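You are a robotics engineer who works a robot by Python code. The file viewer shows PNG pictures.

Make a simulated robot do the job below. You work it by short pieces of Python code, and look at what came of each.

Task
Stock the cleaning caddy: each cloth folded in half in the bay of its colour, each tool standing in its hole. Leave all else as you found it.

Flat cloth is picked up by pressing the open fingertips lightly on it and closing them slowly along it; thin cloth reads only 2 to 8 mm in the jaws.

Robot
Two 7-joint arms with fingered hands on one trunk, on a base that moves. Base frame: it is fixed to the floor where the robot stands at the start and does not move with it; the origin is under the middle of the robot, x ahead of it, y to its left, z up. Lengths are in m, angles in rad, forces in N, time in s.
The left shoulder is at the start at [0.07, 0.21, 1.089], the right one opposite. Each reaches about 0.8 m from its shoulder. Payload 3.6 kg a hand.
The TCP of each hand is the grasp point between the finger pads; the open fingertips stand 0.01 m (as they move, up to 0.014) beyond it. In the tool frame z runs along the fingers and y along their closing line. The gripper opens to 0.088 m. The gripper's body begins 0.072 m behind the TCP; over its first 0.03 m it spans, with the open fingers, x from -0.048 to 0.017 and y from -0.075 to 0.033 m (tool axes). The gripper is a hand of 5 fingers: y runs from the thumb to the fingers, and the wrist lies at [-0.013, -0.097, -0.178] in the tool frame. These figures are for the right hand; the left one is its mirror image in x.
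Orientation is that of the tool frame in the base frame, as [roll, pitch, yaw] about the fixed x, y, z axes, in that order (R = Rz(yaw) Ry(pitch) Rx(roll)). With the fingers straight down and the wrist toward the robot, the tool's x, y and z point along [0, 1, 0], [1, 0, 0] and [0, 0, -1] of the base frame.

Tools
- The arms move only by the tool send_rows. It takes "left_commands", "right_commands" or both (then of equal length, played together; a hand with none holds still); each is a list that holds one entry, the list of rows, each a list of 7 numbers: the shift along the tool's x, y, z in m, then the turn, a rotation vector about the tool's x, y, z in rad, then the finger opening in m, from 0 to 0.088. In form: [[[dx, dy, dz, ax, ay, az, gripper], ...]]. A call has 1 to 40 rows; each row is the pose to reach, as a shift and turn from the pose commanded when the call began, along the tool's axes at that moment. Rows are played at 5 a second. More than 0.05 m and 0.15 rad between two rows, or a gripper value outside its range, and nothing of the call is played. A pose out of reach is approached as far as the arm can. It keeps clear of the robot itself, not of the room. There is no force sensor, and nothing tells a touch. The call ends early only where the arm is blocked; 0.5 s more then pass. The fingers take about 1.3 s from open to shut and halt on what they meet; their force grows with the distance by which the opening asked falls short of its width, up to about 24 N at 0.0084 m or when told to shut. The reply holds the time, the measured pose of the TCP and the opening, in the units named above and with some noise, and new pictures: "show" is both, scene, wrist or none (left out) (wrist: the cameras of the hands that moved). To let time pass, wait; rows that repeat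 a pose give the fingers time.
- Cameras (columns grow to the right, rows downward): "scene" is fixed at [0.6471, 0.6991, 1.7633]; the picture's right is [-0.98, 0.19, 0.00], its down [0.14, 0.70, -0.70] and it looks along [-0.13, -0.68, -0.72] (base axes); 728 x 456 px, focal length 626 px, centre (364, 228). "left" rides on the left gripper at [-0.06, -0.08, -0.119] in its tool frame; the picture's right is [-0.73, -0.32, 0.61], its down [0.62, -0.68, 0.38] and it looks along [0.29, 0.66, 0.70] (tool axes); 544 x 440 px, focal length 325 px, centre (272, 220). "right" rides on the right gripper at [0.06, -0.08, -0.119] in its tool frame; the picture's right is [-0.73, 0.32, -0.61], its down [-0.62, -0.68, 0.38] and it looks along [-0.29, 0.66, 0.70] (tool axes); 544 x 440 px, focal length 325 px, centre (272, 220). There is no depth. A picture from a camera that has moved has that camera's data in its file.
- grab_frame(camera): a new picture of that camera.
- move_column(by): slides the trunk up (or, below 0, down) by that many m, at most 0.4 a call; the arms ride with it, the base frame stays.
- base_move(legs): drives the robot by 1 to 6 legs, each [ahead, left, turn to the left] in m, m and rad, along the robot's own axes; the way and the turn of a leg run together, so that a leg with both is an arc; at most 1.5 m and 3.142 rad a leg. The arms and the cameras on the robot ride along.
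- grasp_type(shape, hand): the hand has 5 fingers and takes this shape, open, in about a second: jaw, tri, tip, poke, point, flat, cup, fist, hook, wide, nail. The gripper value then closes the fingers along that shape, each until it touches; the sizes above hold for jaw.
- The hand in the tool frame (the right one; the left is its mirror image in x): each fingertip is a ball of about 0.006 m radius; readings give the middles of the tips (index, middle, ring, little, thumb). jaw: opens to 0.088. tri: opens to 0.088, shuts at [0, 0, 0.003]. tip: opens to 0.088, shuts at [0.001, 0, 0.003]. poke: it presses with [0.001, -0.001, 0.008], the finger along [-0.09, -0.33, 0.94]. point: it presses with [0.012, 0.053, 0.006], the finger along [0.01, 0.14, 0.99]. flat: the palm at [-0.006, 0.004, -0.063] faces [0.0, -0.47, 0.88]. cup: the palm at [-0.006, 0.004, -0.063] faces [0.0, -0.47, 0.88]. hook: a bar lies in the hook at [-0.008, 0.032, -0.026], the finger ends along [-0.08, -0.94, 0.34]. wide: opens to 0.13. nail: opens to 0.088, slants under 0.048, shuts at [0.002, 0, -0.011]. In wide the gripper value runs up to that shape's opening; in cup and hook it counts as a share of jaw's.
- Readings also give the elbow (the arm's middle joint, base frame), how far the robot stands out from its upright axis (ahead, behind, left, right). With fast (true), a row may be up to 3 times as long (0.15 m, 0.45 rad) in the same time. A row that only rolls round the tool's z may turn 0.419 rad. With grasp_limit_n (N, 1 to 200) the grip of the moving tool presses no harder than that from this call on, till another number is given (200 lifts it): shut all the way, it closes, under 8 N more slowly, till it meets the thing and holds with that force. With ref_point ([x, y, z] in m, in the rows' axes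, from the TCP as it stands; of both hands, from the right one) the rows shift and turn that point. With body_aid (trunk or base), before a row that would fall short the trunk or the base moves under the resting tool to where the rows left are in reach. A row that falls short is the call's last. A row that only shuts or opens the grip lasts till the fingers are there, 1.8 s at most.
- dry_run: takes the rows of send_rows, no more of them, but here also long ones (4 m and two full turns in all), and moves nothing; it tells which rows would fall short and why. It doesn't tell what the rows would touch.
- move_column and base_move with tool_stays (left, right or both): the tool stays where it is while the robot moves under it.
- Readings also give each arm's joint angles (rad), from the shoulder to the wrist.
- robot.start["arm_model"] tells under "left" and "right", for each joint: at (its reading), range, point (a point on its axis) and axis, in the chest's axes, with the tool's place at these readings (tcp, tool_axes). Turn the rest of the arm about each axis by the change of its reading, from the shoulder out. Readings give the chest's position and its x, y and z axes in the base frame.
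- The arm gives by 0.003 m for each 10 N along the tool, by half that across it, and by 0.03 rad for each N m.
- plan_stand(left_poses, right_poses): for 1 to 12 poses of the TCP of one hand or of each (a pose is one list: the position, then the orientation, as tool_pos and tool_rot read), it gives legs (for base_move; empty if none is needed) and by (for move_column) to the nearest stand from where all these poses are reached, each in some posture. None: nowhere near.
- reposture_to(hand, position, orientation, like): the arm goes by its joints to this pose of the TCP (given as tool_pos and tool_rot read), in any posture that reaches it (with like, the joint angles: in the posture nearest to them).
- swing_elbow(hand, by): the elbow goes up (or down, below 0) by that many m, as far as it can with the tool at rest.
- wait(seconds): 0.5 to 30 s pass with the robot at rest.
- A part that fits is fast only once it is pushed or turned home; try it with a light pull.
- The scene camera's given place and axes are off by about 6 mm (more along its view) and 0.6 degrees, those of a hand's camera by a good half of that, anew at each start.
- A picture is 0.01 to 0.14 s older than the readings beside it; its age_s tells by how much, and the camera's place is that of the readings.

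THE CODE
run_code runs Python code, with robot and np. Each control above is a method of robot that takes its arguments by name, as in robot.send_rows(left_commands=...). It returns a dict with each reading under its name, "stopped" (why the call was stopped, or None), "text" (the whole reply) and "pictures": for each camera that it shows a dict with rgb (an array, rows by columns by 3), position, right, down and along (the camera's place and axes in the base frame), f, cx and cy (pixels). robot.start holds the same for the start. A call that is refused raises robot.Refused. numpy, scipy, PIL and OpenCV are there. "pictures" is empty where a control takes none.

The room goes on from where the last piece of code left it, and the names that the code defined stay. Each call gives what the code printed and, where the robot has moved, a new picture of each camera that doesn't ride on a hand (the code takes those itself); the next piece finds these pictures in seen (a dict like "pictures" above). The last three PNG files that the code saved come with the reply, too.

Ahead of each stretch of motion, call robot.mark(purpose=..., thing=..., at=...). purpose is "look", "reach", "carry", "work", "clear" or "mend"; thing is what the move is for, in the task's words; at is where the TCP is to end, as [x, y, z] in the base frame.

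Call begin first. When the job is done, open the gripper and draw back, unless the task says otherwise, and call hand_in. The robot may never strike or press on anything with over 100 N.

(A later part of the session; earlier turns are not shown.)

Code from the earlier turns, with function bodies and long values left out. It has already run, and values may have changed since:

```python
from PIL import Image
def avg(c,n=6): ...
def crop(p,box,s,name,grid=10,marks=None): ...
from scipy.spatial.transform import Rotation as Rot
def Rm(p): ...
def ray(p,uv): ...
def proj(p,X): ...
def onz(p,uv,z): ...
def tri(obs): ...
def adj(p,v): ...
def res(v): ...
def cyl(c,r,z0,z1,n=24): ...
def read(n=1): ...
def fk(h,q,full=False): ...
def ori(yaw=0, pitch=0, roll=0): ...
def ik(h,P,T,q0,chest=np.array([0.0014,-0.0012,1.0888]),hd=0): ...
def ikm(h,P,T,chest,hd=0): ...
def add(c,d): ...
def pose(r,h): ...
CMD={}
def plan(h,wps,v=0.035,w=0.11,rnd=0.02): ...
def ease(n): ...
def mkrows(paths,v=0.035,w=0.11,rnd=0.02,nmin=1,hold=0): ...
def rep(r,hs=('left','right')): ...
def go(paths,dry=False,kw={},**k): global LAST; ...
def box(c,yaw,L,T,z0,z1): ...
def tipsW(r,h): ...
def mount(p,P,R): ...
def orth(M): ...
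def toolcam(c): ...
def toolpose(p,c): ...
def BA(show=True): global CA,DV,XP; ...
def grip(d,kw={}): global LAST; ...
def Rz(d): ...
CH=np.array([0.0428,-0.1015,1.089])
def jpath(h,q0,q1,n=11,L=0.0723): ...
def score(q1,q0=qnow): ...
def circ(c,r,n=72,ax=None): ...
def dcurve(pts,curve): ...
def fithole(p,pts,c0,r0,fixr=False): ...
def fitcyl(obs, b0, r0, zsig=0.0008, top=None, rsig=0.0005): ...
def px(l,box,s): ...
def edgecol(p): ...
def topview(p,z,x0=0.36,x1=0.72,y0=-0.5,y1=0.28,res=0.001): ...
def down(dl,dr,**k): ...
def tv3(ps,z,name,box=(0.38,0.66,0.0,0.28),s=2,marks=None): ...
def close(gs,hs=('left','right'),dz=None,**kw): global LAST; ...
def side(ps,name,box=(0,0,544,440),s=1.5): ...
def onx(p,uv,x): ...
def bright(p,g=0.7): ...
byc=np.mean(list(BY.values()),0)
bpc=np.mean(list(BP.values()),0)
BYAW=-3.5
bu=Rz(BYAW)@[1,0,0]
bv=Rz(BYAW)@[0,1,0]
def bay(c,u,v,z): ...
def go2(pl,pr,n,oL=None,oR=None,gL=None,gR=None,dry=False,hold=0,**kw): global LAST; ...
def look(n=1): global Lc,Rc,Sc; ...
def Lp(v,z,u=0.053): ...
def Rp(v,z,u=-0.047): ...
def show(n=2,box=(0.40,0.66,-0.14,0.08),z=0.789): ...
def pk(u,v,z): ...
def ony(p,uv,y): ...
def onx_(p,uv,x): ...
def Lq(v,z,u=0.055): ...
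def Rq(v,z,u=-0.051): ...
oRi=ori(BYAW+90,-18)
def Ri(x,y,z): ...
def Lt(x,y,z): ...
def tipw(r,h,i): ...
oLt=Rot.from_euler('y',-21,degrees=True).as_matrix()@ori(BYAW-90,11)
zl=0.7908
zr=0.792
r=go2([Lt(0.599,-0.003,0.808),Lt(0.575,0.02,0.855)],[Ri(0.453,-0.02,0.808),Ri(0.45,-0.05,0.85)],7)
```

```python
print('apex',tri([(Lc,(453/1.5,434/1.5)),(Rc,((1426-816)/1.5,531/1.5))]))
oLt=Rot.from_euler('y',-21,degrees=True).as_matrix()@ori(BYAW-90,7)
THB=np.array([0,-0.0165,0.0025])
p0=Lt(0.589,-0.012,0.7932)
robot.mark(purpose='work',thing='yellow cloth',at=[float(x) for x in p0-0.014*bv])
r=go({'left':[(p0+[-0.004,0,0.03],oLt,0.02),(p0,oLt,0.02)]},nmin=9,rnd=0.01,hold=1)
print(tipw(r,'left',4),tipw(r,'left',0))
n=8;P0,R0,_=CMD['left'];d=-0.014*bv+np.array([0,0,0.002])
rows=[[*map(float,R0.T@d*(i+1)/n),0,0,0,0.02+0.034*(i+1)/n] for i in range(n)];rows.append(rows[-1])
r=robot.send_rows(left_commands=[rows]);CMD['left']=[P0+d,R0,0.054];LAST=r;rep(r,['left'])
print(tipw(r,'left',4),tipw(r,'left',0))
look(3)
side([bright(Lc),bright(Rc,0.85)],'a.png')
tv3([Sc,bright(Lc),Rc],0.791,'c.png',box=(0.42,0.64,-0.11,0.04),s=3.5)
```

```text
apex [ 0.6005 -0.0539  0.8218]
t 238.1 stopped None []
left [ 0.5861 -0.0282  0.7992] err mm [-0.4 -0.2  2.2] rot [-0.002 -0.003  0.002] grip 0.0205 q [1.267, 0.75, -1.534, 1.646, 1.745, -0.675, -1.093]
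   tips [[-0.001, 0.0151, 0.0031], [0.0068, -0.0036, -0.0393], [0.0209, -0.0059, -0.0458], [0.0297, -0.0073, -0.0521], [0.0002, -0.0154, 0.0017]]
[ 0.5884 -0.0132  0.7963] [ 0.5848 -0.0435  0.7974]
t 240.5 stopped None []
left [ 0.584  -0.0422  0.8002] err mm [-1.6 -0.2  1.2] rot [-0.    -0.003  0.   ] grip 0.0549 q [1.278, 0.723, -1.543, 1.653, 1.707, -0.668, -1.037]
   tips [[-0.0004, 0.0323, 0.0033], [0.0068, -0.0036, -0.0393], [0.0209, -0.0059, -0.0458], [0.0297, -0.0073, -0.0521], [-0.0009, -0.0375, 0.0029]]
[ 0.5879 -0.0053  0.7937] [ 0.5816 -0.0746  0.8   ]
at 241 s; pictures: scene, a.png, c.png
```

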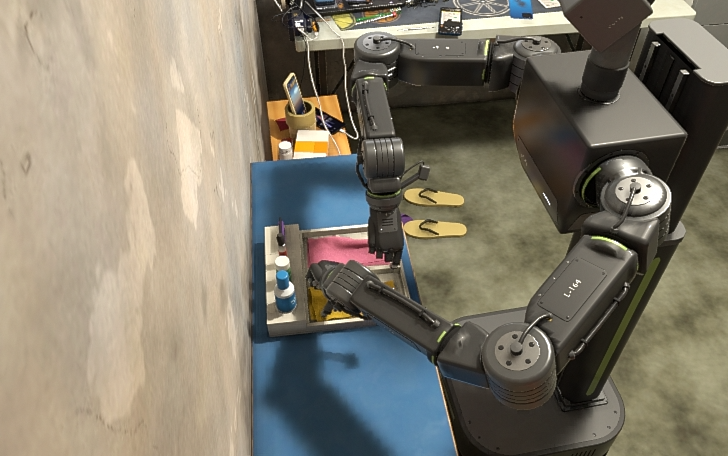

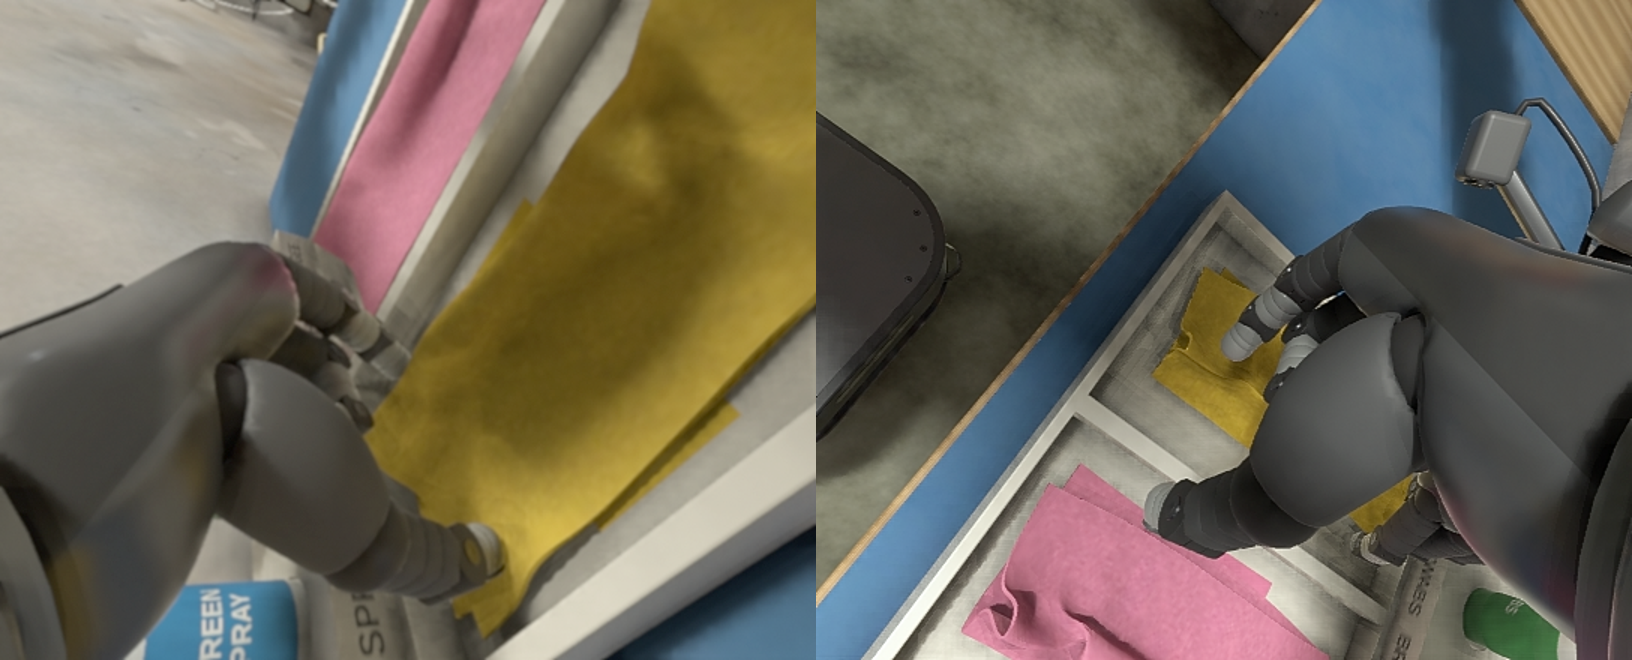

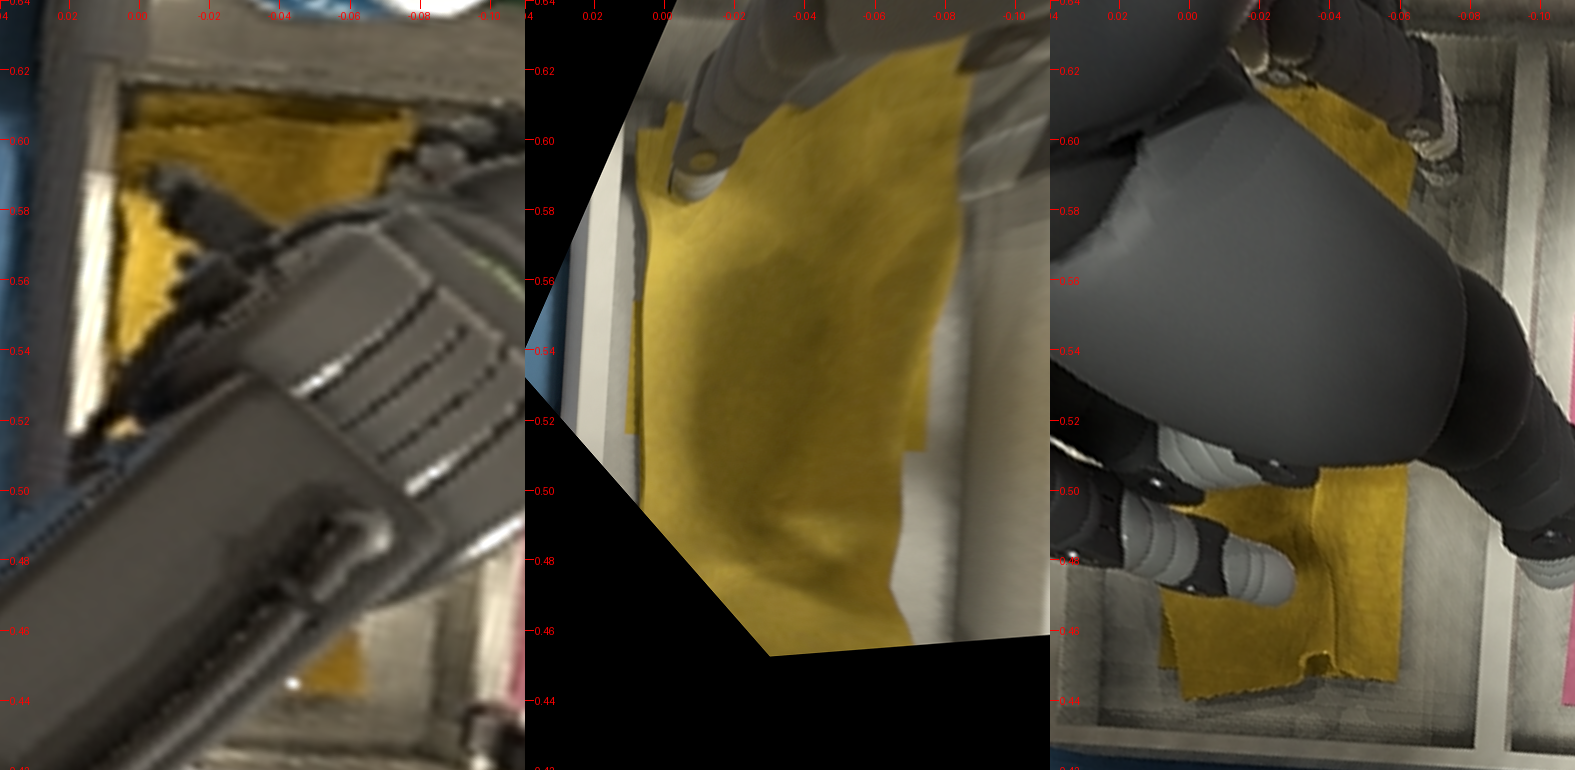

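```python
Pl=CMD['left'][0]
ret={'left':[(Pl+[-0.003,0,0.035],oLt,0.056),(np.array([0.52,0.03,0.89]),Rot.from_euler('y',-15,degrees=True).as_matrix()@ori(-85,8),0.07),(np.array([0.36,0.20,0.93]),ori(-55,10),0.088)],
     'right':[(np.array([0.43,-0.16,0.90]),ori(80,-8),0.07),(np.array([0.39,-0.28,0.93]),ori(65,0),0.088)]}
go(ret,dry=True)
print(ik('left',np.array([0.36,0.20,0.93]),ori(-55,10),np.array(LAST['left_joint angles']),CH))
print(ik('right',np.array([0.39,-0.28,0.93]),ori(65,0),np.array(LAST['right_joint angles']),CH))
```

```text
13 rows every row is in reach
left fingertips at the last pose, as now bent (base frame): [[0.378, 0.173, 0.933], [0.359, 0.212, 0.968], [0.368, 0.223, 0.975], [0.374, 0.23, 0.98], [0.338, 0.228, 0.922]]
right fingertips at the last pose, as now bent (base frame): [[0.403, -0.252, 0.927], [0.396, -0.286, 0.97], [0.406, -0.294, 0.977], [0.415, -0.299, 0.982], [0.376, -0.309, 0.928]]
(array([ 1.4041,  1.9649, -1.4492,  2.3886,  2.1173, -0.8314, -0.7563]), np.float64(6.277528433631674e-07), np.float64(9.11904723284935e-07), array([0.0213, 0.4045, 1.1071]))
(array([ 1.5838,  1.4124, -1.5099,  2.4486,  1.7016, -0.974 , -0.117 ]), np.float64(5.209052949935991e-07), np.float64(1.2458762625735636e-06), array([ 0.1876, -0.6089,  1.0928]))
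at 241 s; pictures: scene
```

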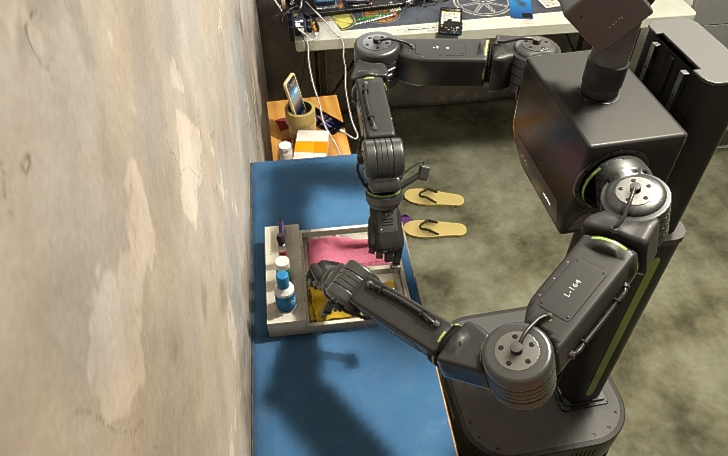

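```python
for P,o in (([0.42,0.12,0.93],ori(-60,10)),([0.47,0.2,0.92],ori(-50,10)),([0.46,0.16,0.90],ori(-60,10)),([0.48,0.24,0.90],ori(-45,10))):
    s=ik('left',np.array(P),o,np.array(LAST['left_joint angles']),CH);print(P,s[0],s[3],proj(Sc,np.array(P)),proj(Sc,np.array(P)+o@np.array([0.013,-0.097,-0.178])))
for P,o in (([0.43,-0.30,0.92],ori(65,0)),([0.44,-0.28,0.92],ori(70,0))):
    s=ik('right',np.array(P),o,np.array(LAST['right_joint angles']),CH);print(P,s[0],s[3],proj(Sc,np.array(P)))
```

```text
[0.42, 0.12, 0.93] [ 1.4077  1.5762 -1.4121  2.3443  1.8564 -0.7895 -0.3985] [0.1381 0.4171 1.0889] [433.4089 310.4409] [503.5962 302.3082]
[0.47, 0.2, 0.92] [ 1.3876  1.6073 -1.4293  2.1026  1.9441 -0.7886 -0.5446] [0.1287 0.4178 1.0895] [415.3052 360.7089] [497.9536 354.1636]
[0.46, 0.16, 0.9] [ 1.3603  1.5299 -1.462   2.1276  1.9768 -0.7794 -0.6608] [0.1519 0.4155 1.0832] [414.5284 345.2716] [481.3646 344.9316]
[0.48, 0.24, 0.9] [ 1.3548  1.6365 -1.4668  2.0123  1.9796 -0.739  -0.6243] [0.1199 0.4181 1.0897] [414.6447 391.358 ] [503.6849 385.7481]
[0.43, -0.3, 0.92] [ 1.5469  1.3732 -1.5166  2.2855  1.7511 -0.9697 -0.2702] [ 0.1993 -0.6056  1.0895] [375.138  154.3865]
[0.44, -0.28, 0.92] [ 1.523   1.2789 -1.4901  2.2333  1.7756 -0.9871 -0.3221] [ 0.2266 -0.596   1.0869] [372.3587 161.03  ]
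at 241 s; pictures: none, as the robot has not moved
```

```python
ret={'left':[(Pl+[-0.003,0,0.035],oLt,0.056),(np.array([0.54,0.04,0.885]),Rot.from_euler('y',-14,degrees=True).as_matrix()@ori(-83,8),0.07),(np.array([0.465,0.16,0.92]),ori(-62,10),0.088)],
     'right':[(np.array([0.443,-0.17,0.90]),ori(80,-8),0.07),(np.array([0.435,-0.29,0.925]),ori(70,0),0.088)]}
robot.mark(purpose='clear',thing='yellow cloth',at=[0.465,0.16,0.92])
go(ret)
look(6)
side([bright(Lc),bright(Rc,0.85)],'a.png')
crop(Sc,(255,205,425,345),7,'b.png')
tv3([Sc,bright(Lc),bright(Rc,0.85)],0.791,'c.png',box=(0.40,0.70,-0.24,0.05),s=2)
```

```text
t 243.2 stopped None []
left [0.4648 0.1603 0.9192] err mm [-0.2  0.3 -0.8] rot [-0.002  0.001  0.   ] grip 0.0856 q [1.398, 1.517, -1.408, 2.103, 2.032, -0.866, -0.672]
   tips [[-0.0002, 0.047, 0.0014], [0.0068, -0.0036, -0.0393], [0.0209, -0.0059, -0.0458], [0.0299, -0.0064, -0.0517], [0.0007, -0.0494, 0.0013]]
right [ 0.4325 -0.2898  0.9244] err mm [-2.5  0.2 -0.6] rot [0.002 0.003 0.   ] grip 0.0823 q [1.492, 1.321, -1.41, 2.255, 1.81, -1.031, -0.337]
   tips [[0.0007, 0.0494, 0.002], [-0.0077, -0.003, -0.0402], [-0.0201, -0.0066, -0.0471], [-0.0313, -0.0073, -0.0519], [-0.0004, -0.0498, 0.001]]
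at 243 s; pictures: scene, a.png, b.png, c.png
```

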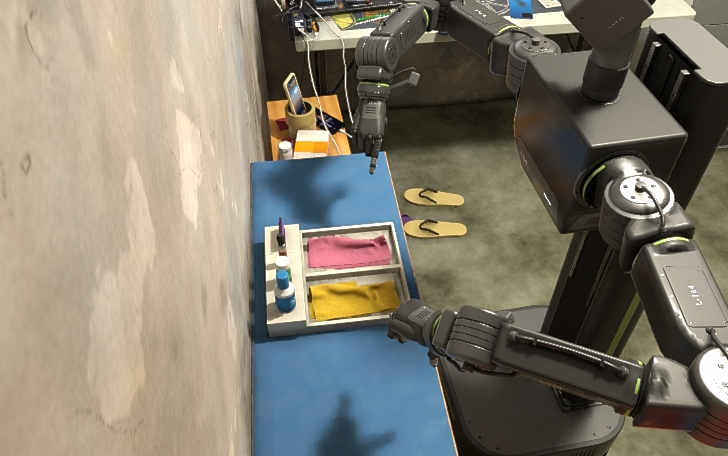

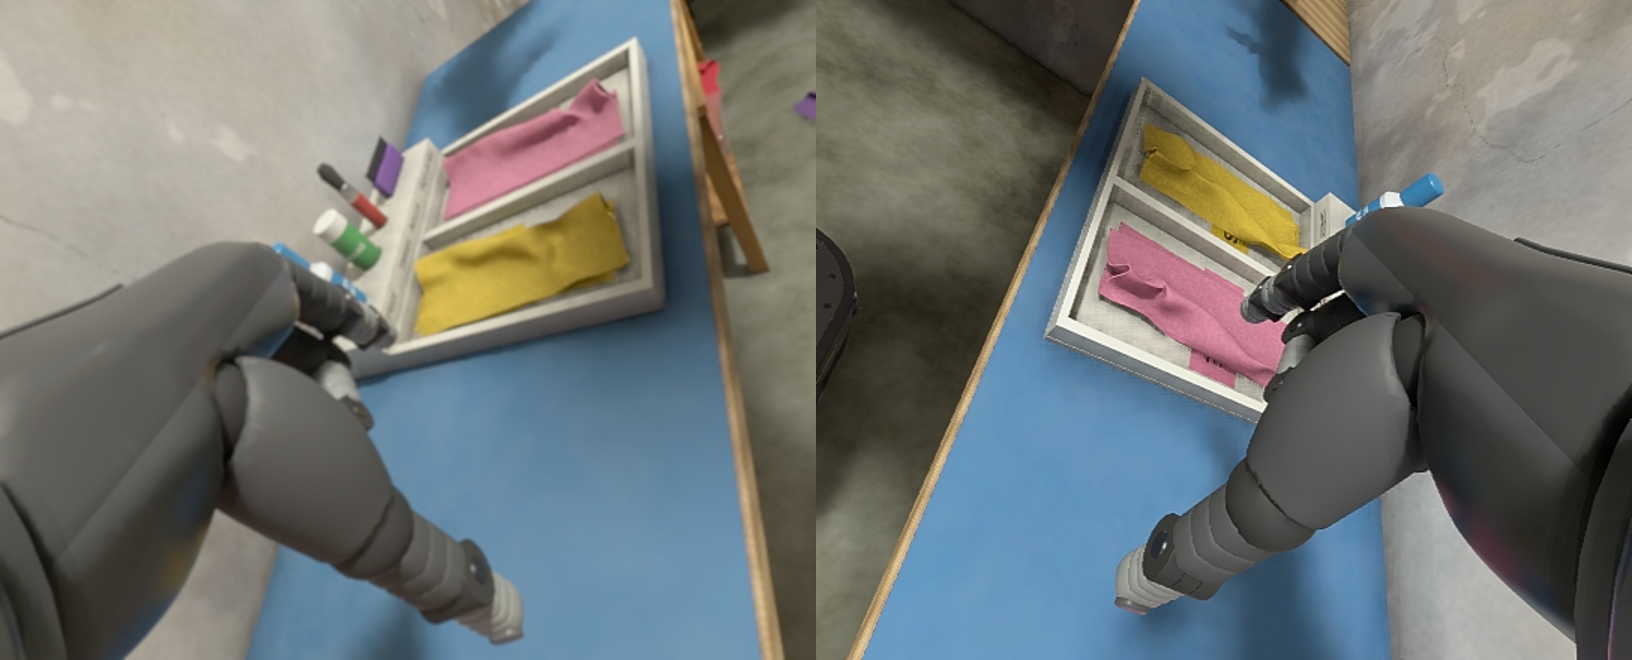

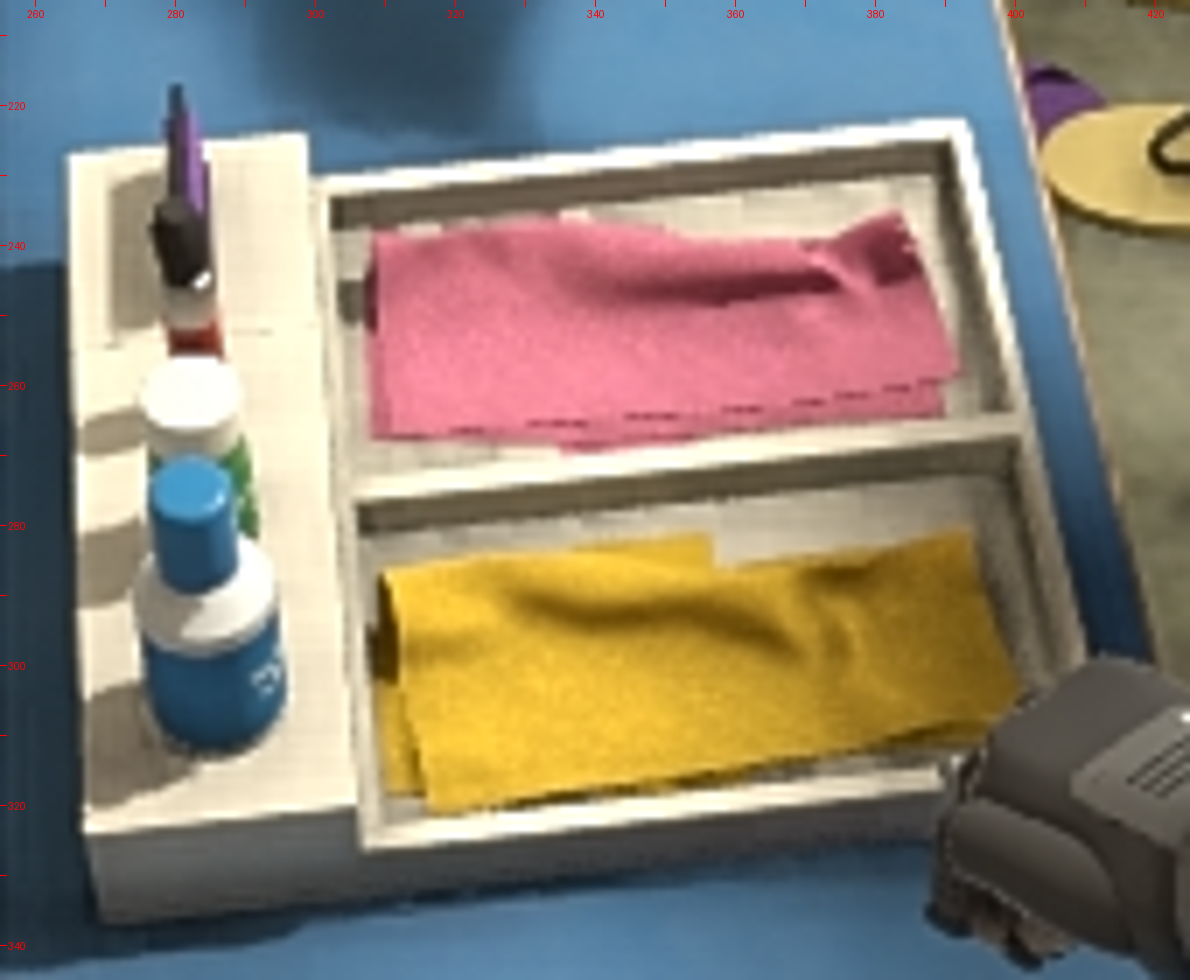

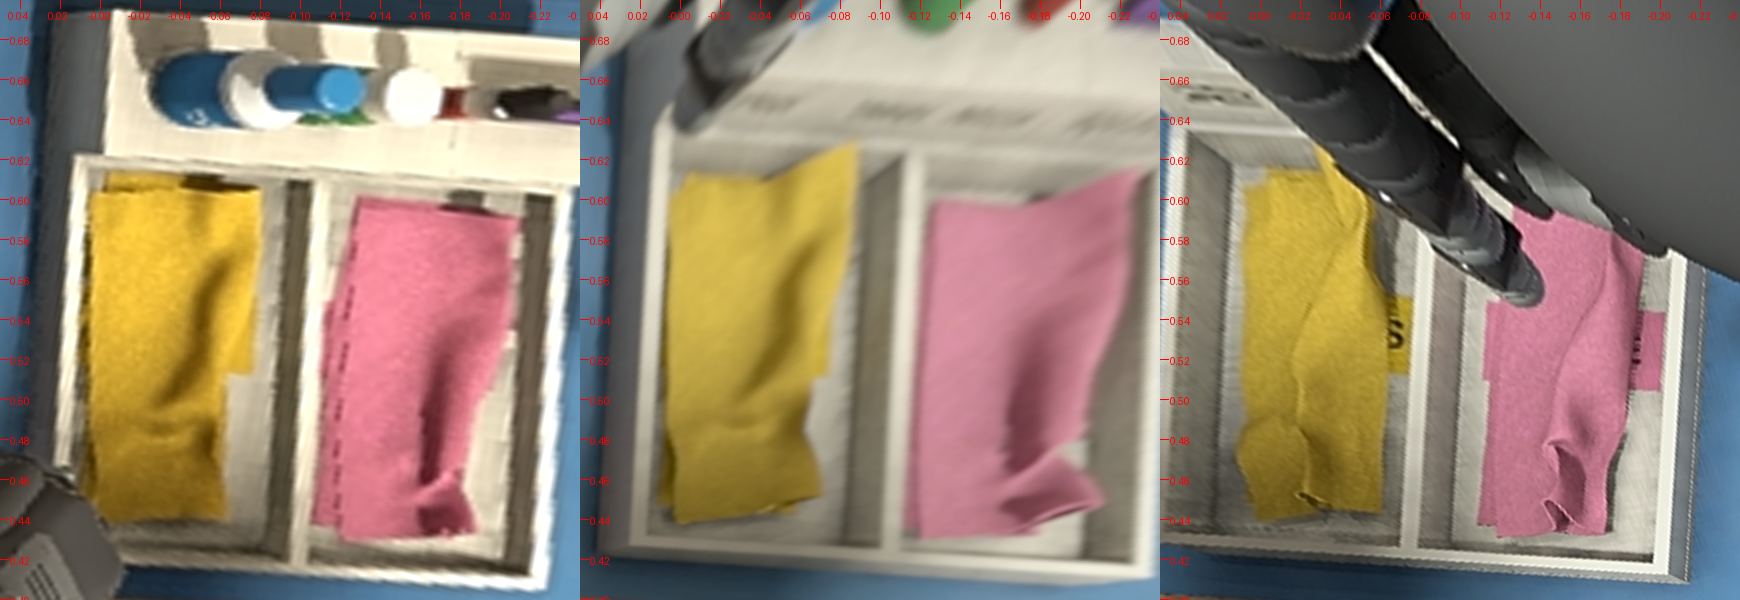

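```python
crop(bright(Lc),(260,20,450,240),5,'a.png',grid=10)
crop(bright(Rc,0.85),(170,60,350,270),5,'b.png',grid=10)
```

```text
at 243 s; pictures: a.png, b.png
```

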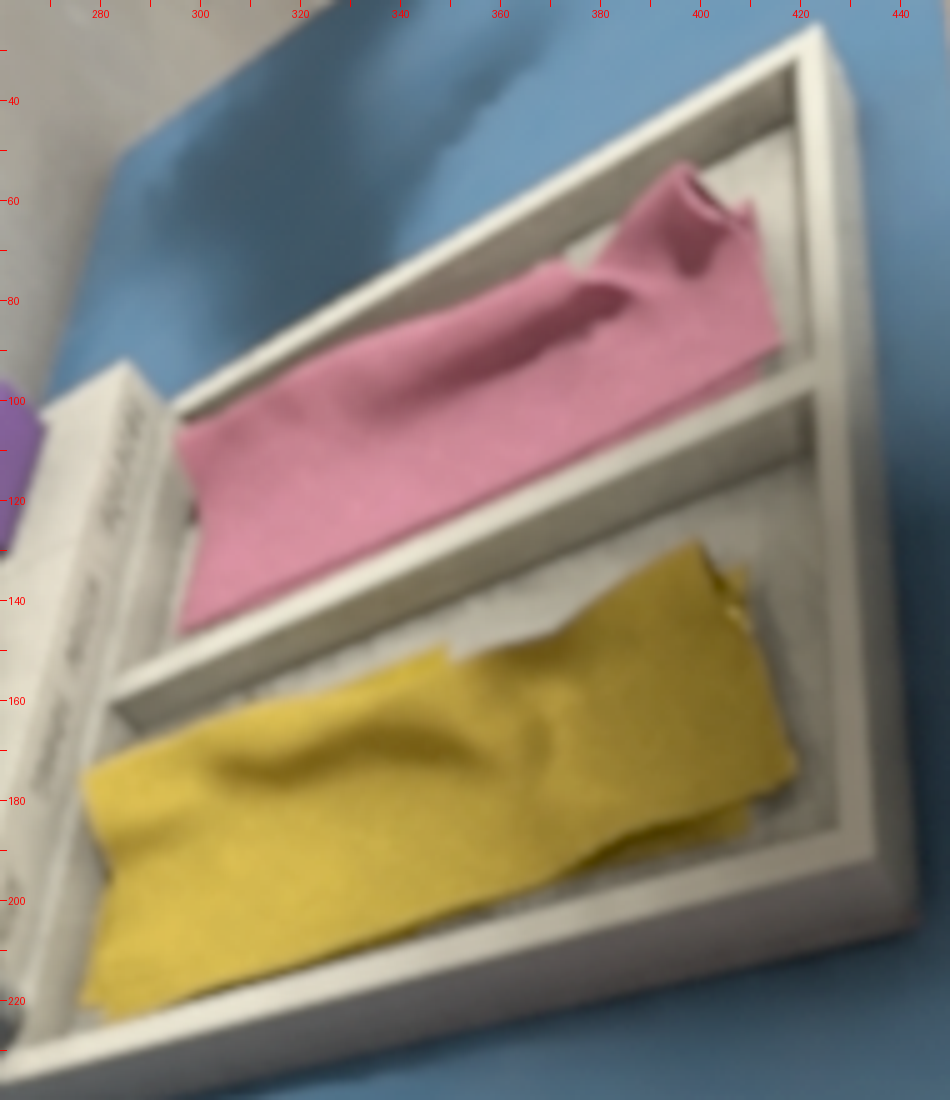

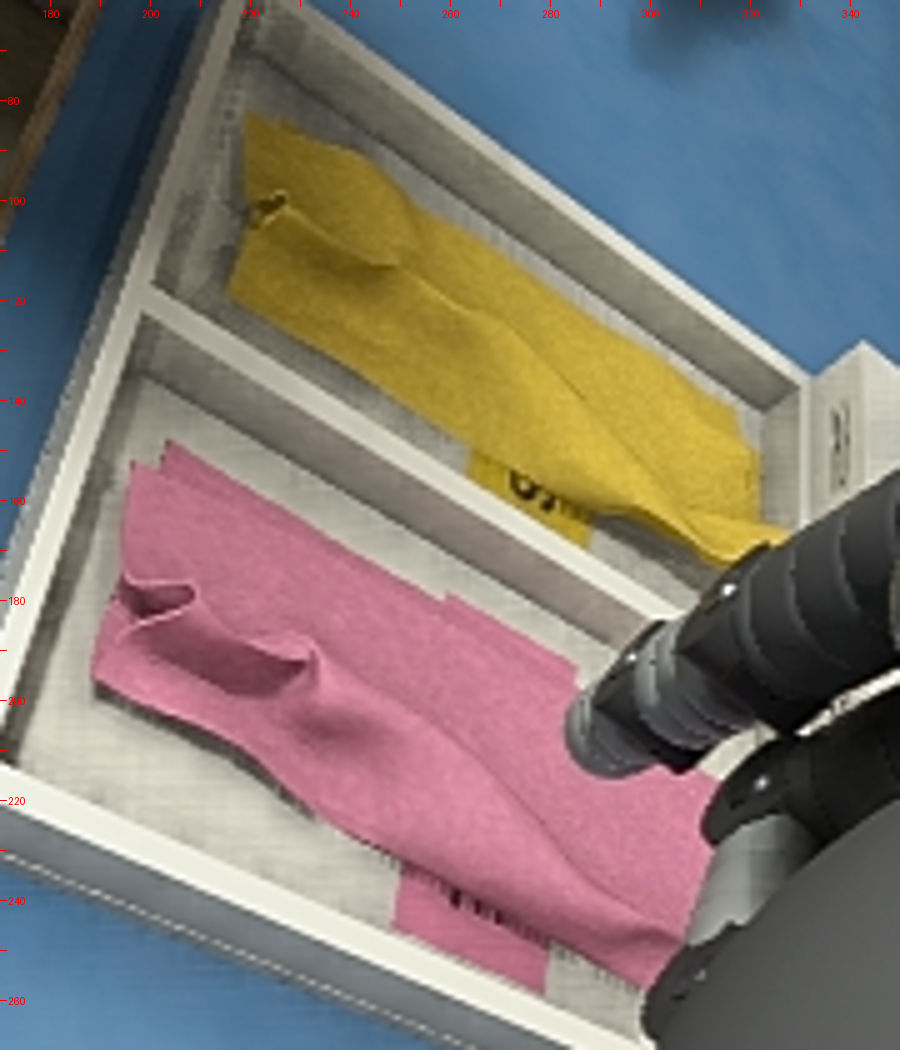

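```python
def La(x,y): return (260+x/5,20+y/5)
def Rb(x,y): return (170+x/5,60+y/5)
def Sb(x,y): return (255+x/7,205+y/7)
def uv(c,X): d=X-c;return (round(float(d@bu),4),round(float(d@bv),4),round(float(X[2]),4))
print('pink pleat',tri([(Lc,La(683,162)),(Rc,Rb(198,592))]))
print('pink near top',uv(bpc,tri([(Lc,La(783,345)),(Rc,Rb(133,460))])),'near bottom',uv(bpc,tri([(Sc,Sb(944,414)),(Rc,Rb(168,438))])))
print('pink near fold',uv(bpc,tri([(Lc,La(752,197)),(Rc,Rb(93,678))])))
print('pink far fold',uv(bpc,tri([(Lc,La(178,428)),(Sc,Sb(372,236))])),'far corner',uv(bpc,onz(Lc,La(178,636),0.791)),uv(bpc,onz(Sc,Sb(372,438),0.791)))
print('yellow near top',uv(byc,tri([(Lc,La(798,772)),(Rc,Rb(247,112))])),'near bottom',uv(byc,onz(Lc,La(750,832),0.79)))
print('yellow near pleat',uv(byc,tri([(Lc,La(698,540)),(Rc,Rb(285,195))])),'near fold',uv(byc,tri([(Lc,La(748,567)),(Rc,Rb(228,295))])))
print('yellow far top',uv(byc,onz(Sc,Sb(428,813),0.792)),'far bottom',uv(byc,onz(Sc,Sb(388,795),0.79)),'far fold',uv(byc,tri([(Lc,La(82,775)),(Sc,Sb(385,574))])))
s0=robot.start['pictures']['scene']['rgb'];Image.fromarray(np.concatenate([s0,Sc['rgb']],1)).save('a.png')
```

```text
pink pleat [ 0.4394 -0.1638  0.8173]
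pink near top (-0.0846, 0.0303, 0.7915) near bottom (-0.0782, 0.0423, 0.79)
pink near fold (-0.0801, -0.025, 0.7942)
pink far fold (0.081, -0.0302, 0.8122) far corner (0.0844, 0.0332, 0.791) (0.0869, 0.0305, 0.791)
yellow near top (-0.0827, 0.0304, 0.7908) near bottom (-0.0744, 0.0405, 0.79)
yellow near pleat (-0.074, -0.0155, 0.8116) near fold (-0.0739, -0.0286, 0.7892)
yellow far top (0.082, 0.0446, 0.792) far bottom (0.0922, 0.0359, 0.79) far fold (0.0877, -0.0218, 0.8116)
at 243 s; pictures: a.png
```

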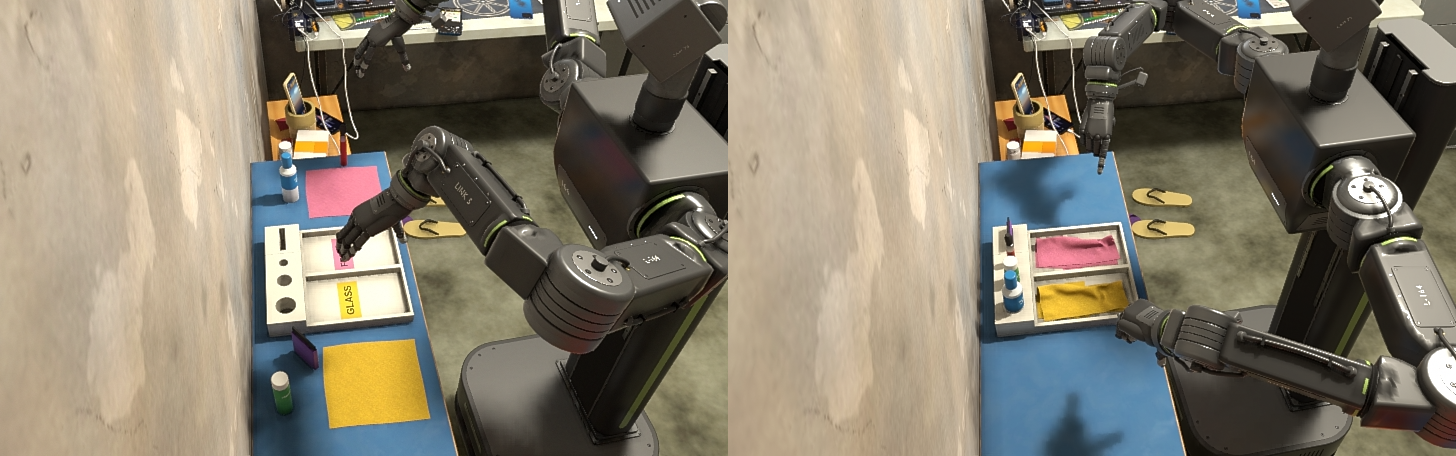

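Request:
hand_in()

```text
Handed in.
```

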